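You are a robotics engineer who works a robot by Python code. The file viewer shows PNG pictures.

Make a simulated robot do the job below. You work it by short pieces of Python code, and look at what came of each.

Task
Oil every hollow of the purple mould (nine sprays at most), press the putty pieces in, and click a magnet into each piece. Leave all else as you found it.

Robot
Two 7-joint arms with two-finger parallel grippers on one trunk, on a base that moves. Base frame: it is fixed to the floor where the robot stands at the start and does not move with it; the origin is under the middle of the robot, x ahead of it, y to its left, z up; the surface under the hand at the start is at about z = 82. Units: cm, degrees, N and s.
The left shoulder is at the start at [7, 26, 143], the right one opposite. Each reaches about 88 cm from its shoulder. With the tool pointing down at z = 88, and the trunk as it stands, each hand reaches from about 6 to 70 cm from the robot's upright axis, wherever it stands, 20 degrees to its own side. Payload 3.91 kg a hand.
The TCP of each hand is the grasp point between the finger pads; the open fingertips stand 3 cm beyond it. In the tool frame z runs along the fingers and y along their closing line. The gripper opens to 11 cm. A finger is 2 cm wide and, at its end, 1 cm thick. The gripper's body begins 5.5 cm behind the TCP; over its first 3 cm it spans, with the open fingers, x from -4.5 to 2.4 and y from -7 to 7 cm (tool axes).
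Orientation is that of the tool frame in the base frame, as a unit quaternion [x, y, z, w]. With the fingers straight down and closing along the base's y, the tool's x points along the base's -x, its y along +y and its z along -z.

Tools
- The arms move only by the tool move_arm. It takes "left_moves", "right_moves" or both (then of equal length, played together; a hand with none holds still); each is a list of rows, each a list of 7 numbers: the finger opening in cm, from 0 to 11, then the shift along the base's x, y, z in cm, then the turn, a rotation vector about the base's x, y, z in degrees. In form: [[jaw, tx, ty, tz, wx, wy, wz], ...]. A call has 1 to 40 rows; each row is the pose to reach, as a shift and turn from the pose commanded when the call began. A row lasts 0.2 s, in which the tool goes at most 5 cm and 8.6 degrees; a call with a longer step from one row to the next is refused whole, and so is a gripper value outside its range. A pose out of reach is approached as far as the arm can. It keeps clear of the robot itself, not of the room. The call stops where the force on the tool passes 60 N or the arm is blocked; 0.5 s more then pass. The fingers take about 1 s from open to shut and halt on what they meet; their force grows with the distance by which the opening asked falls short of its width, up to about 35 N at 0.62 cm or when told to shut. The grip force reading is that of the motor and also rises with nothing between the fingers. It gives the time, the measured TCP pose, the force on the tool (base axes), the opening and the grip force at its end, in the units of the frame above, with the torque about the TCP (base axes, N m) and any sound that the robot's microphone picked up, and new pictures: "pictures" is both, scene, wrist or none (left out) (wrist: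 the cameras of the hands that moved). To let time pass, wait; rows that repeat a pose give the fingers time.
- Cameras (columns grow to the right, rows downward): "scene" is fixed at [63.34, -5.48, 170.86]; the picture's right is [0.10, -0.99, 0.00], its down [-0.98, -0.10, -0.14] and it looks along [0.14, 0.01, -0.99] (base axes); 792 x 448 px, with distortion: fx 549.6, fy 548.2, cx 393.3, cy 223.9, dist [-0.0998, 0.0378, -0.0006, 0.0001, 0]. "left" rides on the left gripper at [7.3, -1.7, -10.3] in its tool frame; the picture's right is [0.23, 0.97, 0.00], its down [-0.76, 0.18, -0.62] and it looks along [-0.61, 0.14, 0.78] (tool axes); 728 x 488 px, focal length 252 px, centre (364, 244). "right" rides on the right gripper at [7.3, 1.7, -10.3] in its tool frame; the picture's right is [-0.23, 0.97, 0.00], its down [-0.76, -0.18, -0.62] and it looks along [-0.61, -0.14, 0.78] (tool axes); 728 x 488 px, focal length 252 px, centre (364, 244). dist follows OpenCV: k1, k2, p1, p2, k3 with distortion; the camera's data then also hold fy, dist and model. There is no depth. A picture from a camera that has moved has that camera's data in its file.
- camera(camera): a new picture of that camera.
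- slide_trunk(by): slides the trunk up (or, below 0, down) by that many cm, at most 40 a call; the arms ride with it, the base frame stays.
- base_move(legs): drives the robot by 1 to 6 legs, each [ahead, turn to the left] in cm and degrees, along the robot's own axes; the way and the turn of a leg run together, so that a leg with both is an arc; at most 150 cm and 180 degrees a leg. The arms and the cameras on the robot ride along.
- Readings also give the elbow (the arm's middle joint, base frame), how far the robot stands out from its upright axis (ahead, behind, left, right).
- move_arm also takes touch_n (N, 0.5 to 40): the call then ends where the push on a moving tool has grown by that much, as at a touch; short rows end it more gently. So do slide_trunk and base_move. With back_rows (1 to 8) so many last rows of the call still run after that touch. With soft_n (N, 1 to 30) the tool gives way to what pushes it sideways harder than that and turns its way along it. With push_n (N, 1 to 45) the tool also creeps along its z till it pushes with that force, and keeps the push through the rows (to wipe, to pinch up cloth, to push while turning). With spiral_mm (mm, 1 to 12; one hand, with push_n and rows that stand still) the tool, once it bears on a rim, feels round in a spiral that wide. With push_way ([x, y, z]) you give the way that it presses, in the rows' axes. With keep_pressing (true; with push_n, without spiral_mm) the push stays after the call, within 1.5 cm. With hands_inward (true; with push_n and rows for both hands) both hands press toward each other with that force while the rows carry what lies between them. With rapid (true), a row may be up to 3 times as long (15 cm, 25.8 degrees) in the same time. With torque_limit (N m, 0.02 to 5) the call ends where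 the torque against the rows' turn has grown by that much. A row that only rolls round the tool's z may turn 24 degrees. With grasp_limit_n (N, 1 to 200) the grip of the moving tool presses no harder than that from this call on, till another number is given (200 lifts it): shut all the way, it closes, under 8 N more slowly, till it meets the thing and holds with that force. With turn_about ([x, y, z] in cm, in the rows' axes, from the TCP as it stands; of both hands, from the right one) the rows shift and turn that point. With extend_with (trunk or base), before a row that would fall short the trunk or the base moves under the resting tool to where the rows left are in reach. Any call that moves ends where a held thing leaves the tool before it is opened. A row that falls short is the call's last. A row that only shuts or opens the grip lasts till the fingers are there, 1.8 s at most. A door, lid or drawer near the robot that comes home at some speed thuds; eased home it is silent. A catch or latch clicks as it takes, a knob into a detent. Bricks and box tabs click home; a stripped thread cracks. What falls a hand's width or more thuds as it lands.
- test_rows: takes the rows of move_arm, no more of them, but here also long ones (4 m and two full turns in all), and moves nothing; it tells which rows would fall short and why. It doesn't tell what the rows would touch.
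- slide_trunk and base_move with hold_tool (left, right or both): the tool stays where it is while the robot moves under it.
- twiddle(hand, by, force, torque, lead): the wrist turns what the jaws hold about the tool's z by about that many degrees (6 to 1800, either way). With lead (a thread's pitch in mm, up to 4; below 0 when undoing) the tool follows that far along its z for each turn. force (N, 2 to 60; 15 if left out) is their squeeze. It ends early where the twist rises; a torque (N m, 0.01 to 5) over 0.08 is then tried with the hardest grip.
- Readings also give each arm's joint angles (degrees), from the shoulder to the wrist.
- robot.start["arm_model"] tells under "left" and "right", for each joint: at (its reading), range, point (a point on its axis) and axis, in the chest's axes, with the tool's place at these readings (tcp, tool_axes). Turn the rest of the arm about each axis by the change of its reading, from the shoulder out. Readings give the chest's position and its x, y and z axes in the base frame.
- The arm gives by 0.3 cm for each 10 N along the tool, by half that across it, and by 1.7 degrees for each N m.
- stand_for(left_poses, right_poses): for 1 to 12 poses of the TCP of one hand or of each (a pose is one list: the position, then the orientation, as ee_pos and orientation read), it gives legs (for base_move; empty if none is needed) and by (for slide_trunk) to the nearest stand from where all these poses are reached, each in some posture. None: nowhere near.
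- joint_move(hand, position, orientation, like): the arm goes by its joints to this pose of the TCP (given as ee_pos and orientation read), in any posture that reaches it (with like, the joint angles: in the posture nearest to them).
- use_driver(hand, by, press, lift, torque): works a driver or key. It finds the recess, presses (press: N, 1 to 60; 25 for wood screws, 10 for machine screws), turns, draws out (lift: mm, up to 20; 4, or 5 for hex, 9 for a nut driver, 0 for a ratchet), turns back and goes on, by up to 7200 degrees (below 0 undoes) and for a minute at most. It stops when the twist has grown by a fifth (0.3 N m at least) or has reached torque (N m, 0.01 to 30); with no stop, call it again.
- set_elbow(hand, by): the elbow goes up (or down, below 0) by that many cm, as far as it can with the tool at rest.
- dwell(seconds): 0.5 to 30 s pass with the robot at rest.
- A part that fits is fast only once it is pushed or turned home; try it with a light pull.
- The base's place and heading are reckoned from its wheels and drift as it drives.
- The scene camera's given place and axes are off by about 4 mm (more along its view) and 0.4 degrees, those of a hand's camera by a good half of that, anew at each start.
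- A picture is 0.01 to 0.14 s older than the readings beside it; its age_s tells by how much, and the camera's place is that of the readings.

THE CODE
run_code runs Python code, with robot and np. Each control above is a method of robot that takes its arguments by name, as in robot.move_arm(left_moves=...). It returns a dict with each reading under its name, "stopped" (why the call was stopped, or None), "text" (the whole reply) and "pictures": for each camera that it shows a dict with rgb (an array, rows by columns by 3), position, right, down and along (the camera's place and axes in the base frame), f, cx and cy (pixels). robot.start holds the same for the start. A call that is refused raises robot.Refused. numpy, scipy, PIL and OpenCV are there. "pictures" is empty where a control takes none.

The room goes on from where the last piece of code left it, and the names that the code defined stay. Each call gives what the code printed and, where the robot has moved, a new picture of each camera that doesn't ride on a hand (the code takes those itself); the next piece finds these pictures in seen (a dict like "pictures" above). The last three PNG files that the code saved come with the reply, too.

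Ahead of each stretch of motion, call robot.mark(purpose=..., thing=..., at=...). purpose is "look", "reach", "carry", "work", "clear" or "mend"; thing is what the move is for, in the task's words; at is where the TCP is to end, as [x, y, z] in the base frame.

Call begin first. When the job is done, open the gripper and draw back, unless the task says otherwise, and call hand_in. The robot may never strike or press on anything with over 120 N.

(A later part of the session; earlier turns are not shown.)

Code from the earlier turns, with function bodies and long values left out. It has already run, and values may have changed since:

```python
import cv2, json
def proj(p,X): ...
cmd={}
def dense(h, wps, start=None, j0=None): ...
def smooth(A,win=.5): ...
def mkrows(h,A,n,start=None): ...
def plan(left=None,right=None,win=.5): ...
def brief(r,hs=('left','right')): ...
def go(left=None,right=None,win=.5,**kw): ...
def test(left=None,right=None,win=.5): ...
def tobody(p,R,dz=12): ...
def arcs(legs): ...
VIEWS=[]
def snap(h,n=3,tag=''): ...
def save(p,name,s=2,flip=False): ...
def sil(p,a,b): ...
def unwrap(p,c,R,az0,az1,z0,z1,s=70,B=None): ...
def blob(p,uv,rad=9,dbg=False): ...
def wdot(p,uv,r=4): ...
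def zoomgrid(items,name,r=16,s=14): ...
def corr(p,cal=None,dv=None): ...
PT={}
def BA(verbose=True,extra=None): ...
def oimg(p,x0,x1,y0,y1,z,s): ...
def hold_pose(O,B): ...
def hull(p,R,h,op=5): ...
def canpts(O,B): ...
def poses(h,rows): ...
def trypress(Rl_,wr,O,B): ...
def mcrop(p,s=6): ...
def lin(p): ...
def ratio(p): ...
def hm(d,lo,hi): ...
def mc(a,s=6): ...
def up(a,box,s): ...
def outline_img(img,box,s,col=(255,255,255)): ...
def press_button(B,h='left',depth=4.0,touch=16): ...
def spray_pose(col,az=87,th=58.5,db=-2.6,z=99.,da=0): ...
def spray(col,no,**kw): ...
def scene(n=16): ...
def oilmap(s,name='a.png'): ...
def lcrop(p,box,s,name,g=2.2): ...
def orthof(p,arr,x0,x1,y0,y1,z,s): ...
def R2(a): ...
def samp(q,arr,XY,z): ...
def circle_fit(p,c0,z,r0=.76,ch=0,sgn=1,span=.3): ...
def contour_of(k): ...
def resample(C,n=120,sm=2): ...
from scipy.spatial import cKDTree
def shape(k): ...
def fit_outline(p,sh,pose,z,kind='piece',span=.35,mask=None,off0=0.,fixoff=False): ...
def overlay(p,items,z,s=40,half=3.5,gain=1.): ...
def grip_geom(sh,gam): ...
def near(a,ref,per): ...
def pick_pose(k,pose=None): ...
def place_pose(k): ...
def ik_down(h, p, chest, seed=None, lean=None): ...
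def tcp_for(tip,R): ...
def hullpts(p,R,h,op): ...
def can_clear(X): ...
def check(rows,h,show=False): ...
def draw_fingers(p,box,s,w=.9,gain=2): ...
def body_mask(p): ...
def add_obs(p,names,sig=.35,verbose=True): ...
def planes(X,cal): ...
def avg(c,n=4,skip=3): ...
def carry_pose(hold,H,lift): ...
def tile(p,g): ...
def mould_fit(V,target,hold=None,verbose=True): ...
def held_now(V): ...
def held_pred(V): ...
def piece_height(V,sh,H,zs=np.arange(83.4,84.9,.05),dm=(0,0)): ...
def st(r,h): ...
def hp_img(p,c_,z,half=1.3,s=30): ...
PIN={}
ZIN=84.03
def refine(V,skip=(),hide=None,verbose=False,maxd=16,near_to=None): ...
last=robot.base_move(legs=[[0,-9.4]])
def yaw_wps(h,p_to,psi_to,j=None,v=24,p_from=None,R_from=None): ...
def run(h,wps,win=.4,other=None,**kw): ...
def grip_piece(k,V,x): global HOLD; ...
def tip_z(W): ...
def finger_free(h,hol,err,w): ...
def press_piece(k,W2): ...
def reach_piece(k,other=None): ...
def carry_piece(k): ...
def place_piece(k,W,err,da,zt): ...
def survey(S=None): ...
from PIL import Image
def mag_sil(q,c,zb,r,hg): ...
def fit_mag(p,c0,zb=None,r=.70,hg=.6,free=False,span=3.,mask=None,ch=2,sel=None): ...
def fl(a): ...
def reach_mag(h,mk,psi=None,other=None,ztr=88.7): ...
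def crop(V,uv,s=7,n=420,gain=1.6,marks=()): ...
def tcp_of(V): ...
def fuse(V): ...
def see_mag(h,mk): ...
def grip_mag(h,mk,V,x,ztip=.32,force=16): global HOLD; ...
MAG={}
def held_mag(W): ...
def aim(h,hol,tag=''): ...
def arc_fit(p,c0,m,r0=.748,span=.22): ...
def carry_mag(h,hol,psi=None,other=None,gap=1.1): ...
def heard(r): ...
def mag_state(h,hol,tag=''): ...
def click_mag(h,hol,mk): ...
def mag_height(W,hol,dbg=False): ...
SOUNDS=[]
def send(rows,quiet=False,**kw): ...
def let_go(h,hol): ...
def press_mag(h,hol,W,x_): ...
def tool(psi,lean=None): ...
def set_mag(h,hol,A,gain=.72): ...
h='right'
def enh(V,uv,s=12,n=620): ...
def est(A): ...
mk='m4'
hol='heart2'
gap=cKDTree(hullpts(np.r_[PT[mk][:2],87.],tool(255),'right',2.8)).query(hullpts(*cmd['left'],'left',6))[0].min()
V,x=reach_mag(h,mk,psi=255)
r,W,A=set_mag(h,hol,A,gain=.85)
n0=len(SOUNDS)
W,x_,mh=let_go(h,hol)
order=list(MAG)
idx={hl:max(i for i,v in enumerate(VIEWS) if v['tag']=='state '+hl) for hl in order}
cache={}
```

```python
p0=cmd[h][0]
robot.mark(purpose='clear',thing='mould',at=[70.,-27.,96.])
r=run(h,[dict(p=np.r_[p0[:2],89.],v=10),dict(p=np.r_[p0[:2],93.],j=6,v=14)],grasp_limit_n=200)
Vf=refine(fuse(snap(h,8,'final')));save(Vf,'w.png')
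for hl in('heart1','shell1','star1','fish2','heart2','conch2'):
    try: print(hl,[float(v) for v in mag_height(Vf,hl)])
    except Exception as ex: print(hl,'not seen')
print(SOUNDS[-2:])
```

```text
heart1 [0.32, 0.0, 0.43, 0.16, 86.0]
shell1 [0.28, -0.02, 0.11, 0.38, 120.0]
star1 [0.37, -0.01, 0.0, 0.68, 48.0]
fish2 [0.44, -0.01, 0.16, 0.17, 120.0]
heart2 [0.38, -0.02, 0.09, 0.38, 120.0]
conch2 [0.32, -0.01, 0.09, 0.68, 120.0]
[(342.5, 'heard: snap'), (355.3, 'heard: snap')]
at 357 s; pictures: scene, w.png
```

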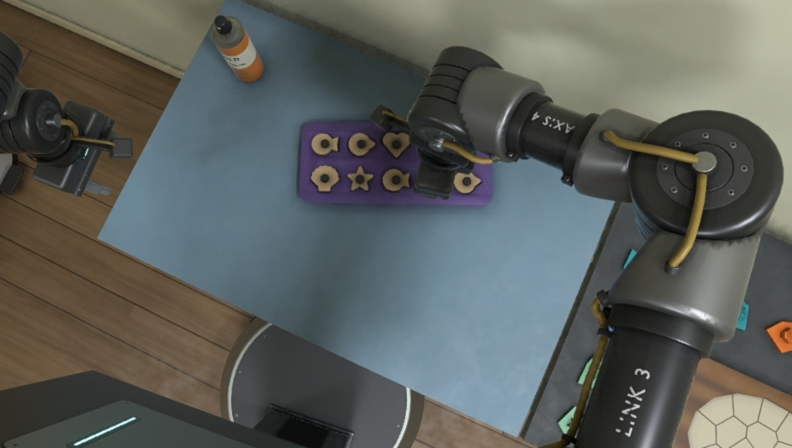

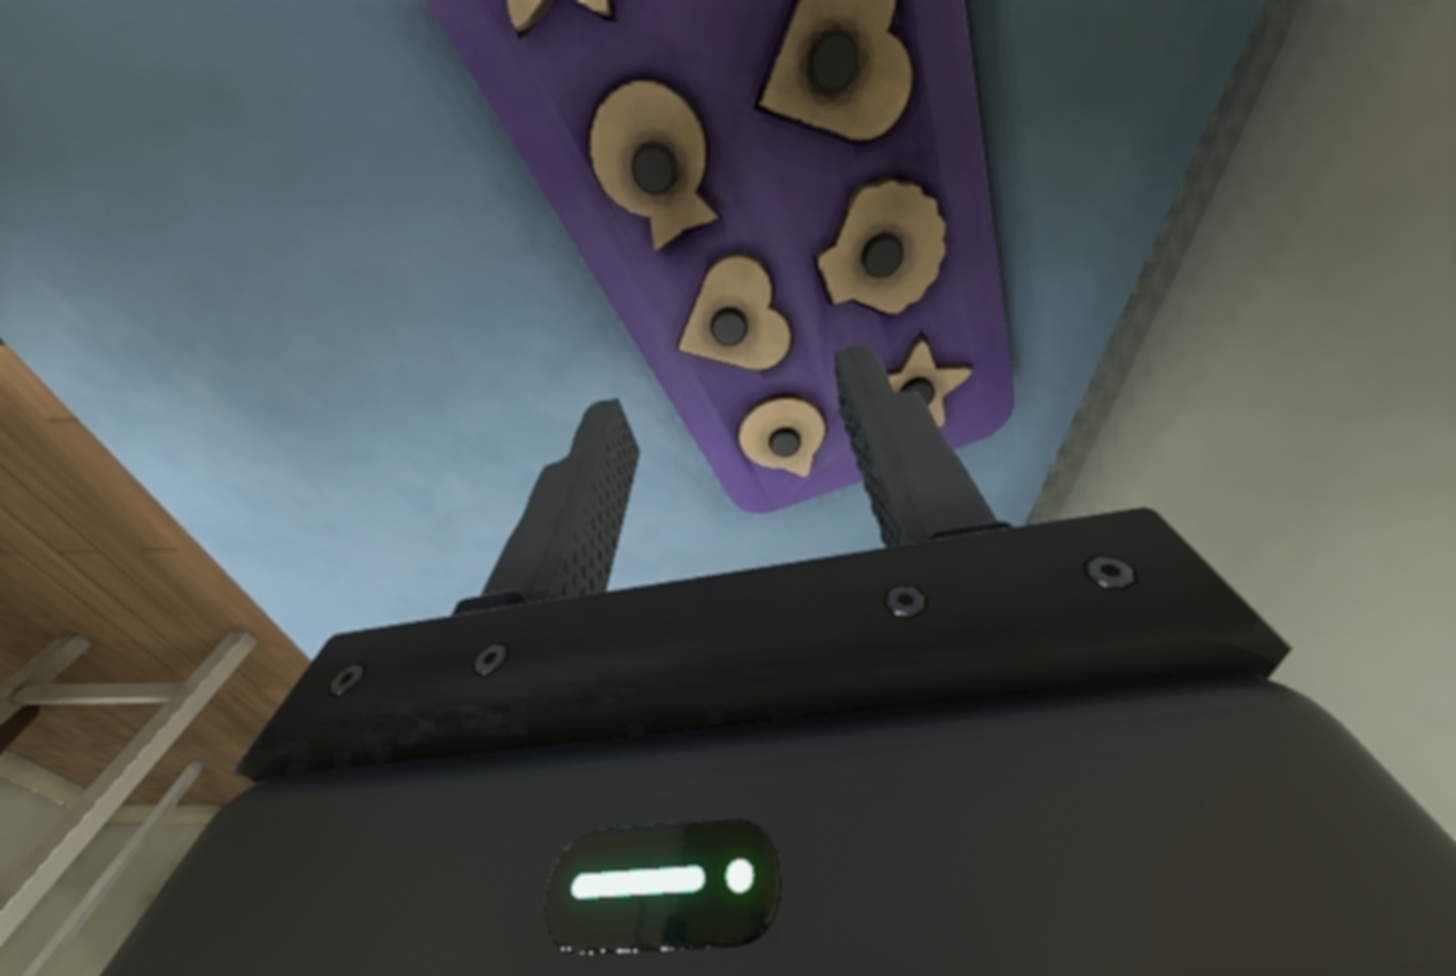

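```python
r=run(h,[dict(p=np.array([70,-28,96.]),v=20,j=6)])
S=survey()
S0=robot.start['pictures']['scene']['rgb']
Image.fromarray(np.vstack([S0,np.clip(S['rgb'],0,255).astype(np.uint8)])).resize((1386,1568),Image.LANCZOS).save('cmp.png')
t=np.clip(S['rgb'][105:220,285:510].astype(float)*1.25,0,255).astype(np.uint8);Image.fromarray(cv2.resize(t,None,fx=7,fy=7,interpolation=cv2.INTER_CUBIC)).save('mould.png')
print(SOUNDS[-2:],last['left_opening'],last['right_opening'],last['left_ee_pos'],last['right_ee_pos'])
```

```text
scene fish1 [-0.06  0.08  0.26];   scene conch2 [0.03 0.07 2.15];   scene shell1 [0.02 0.1  1.13];   scene shell2 [ 0.04 -0.1  -1.38];   scene star2 [ 0.01  0.   -0.51];   scene star1 [-0.01  0.01 -0.97];   scene heart2 [-0.    0.09  0.35];   scene heart1 [0.03 0.   0.09];   scene conch1 [ 0.03 -0.09 -0.66];   scene fish2 [ 0.04 -0.06  0.38];
[(342.5, 'heard: snap'), (355.3, 'heard: snap')] 5.91 6.04 [77.85, 36.49, 96.05] [69.99, -28.1, 96.05]
at 359 s; pictures: scene, cmp.png, mould.png
```

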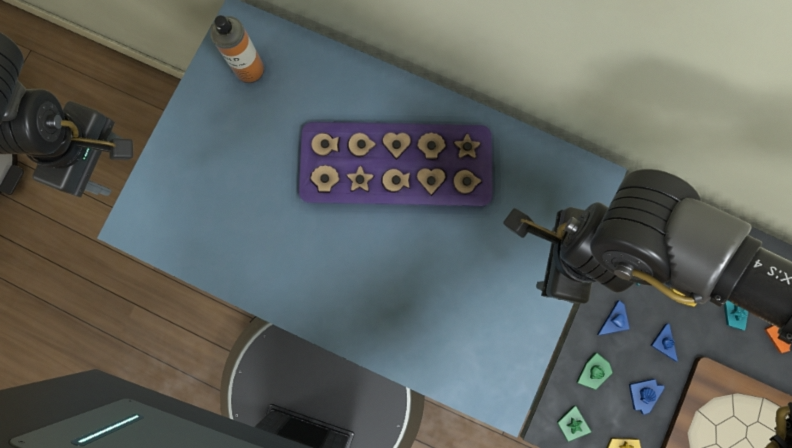

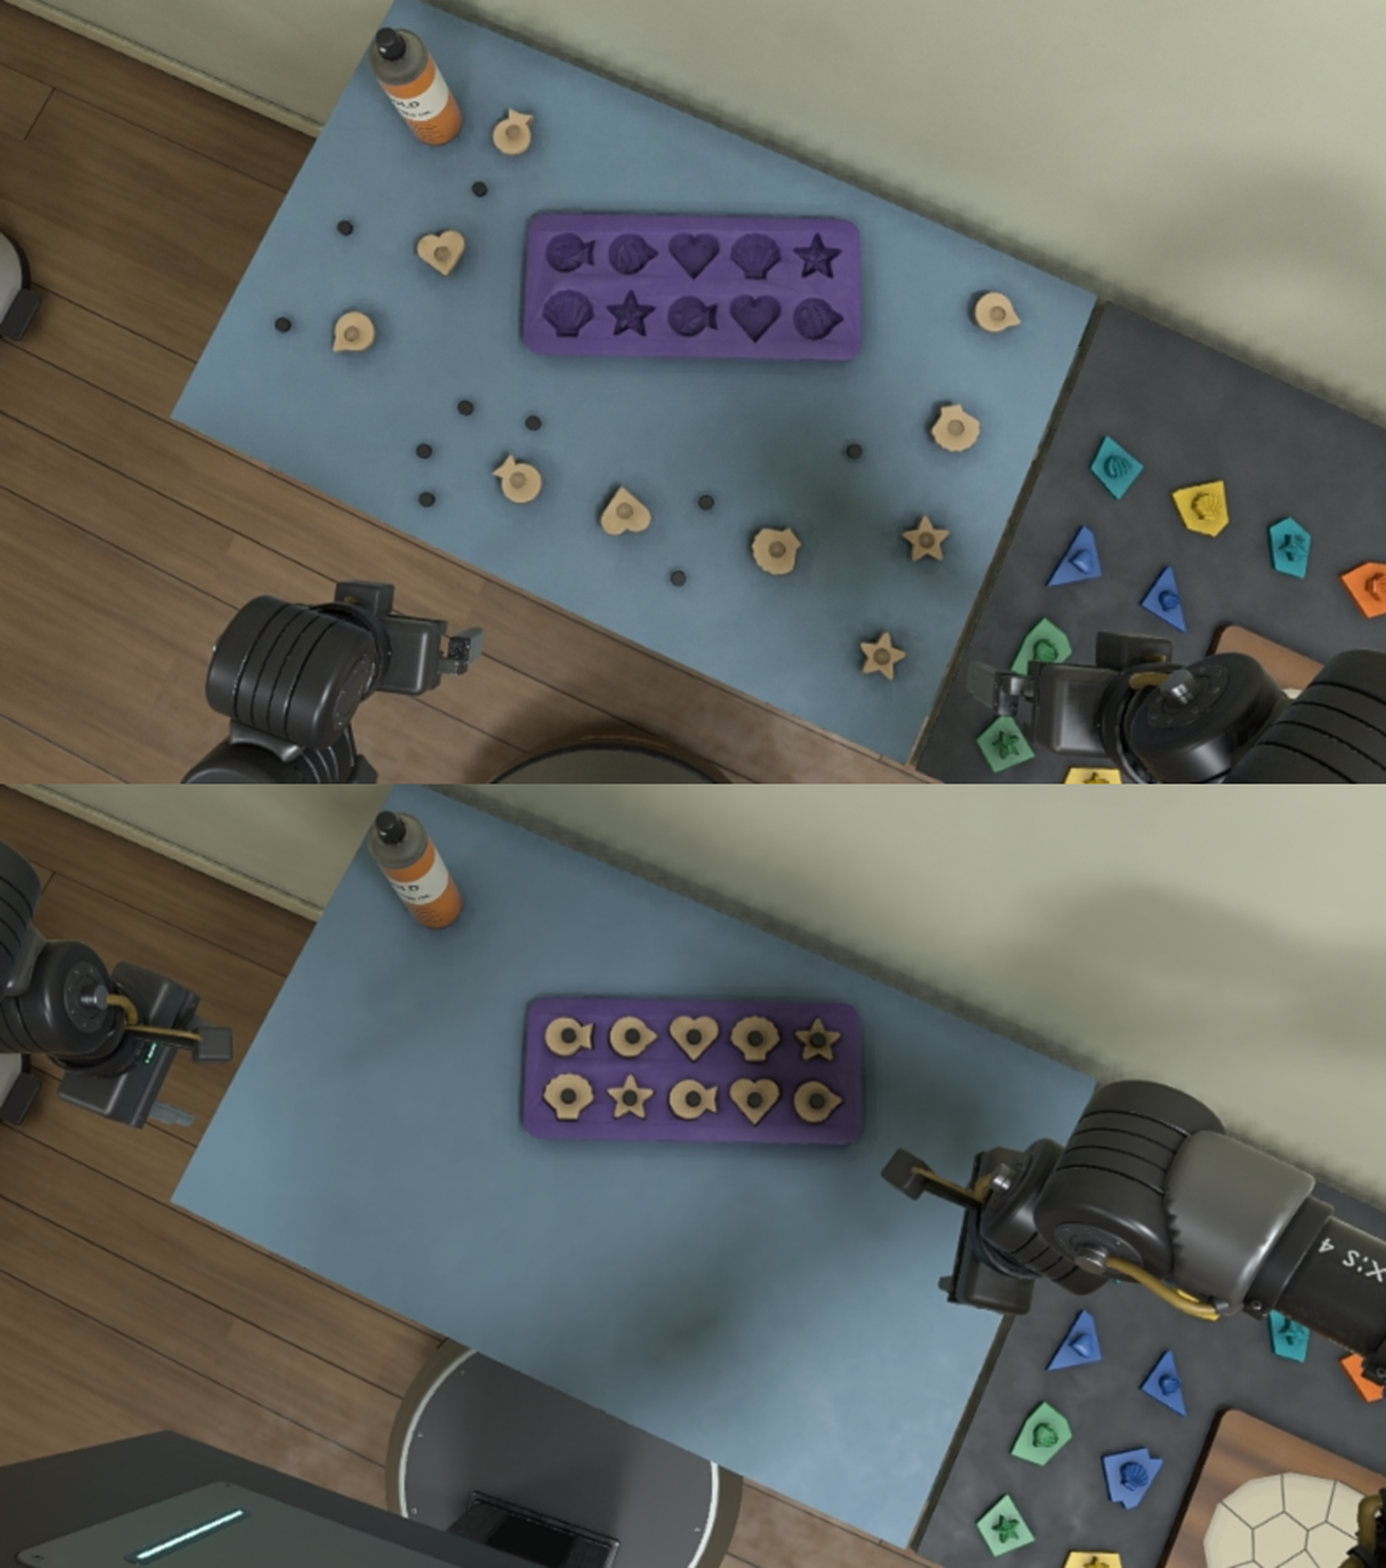

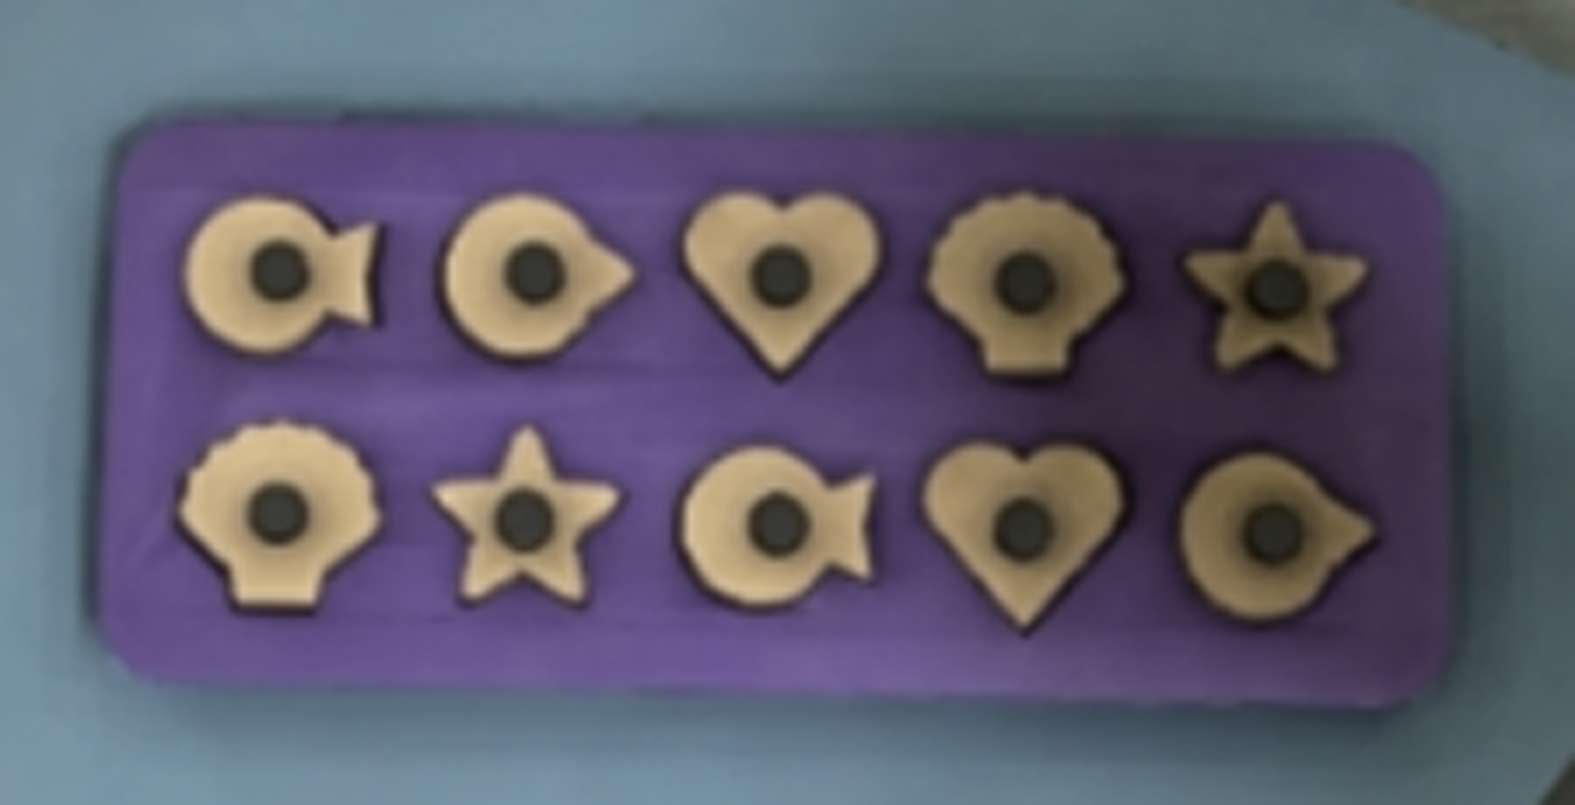

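Request:
hand_in()

```text
Handed in.
```

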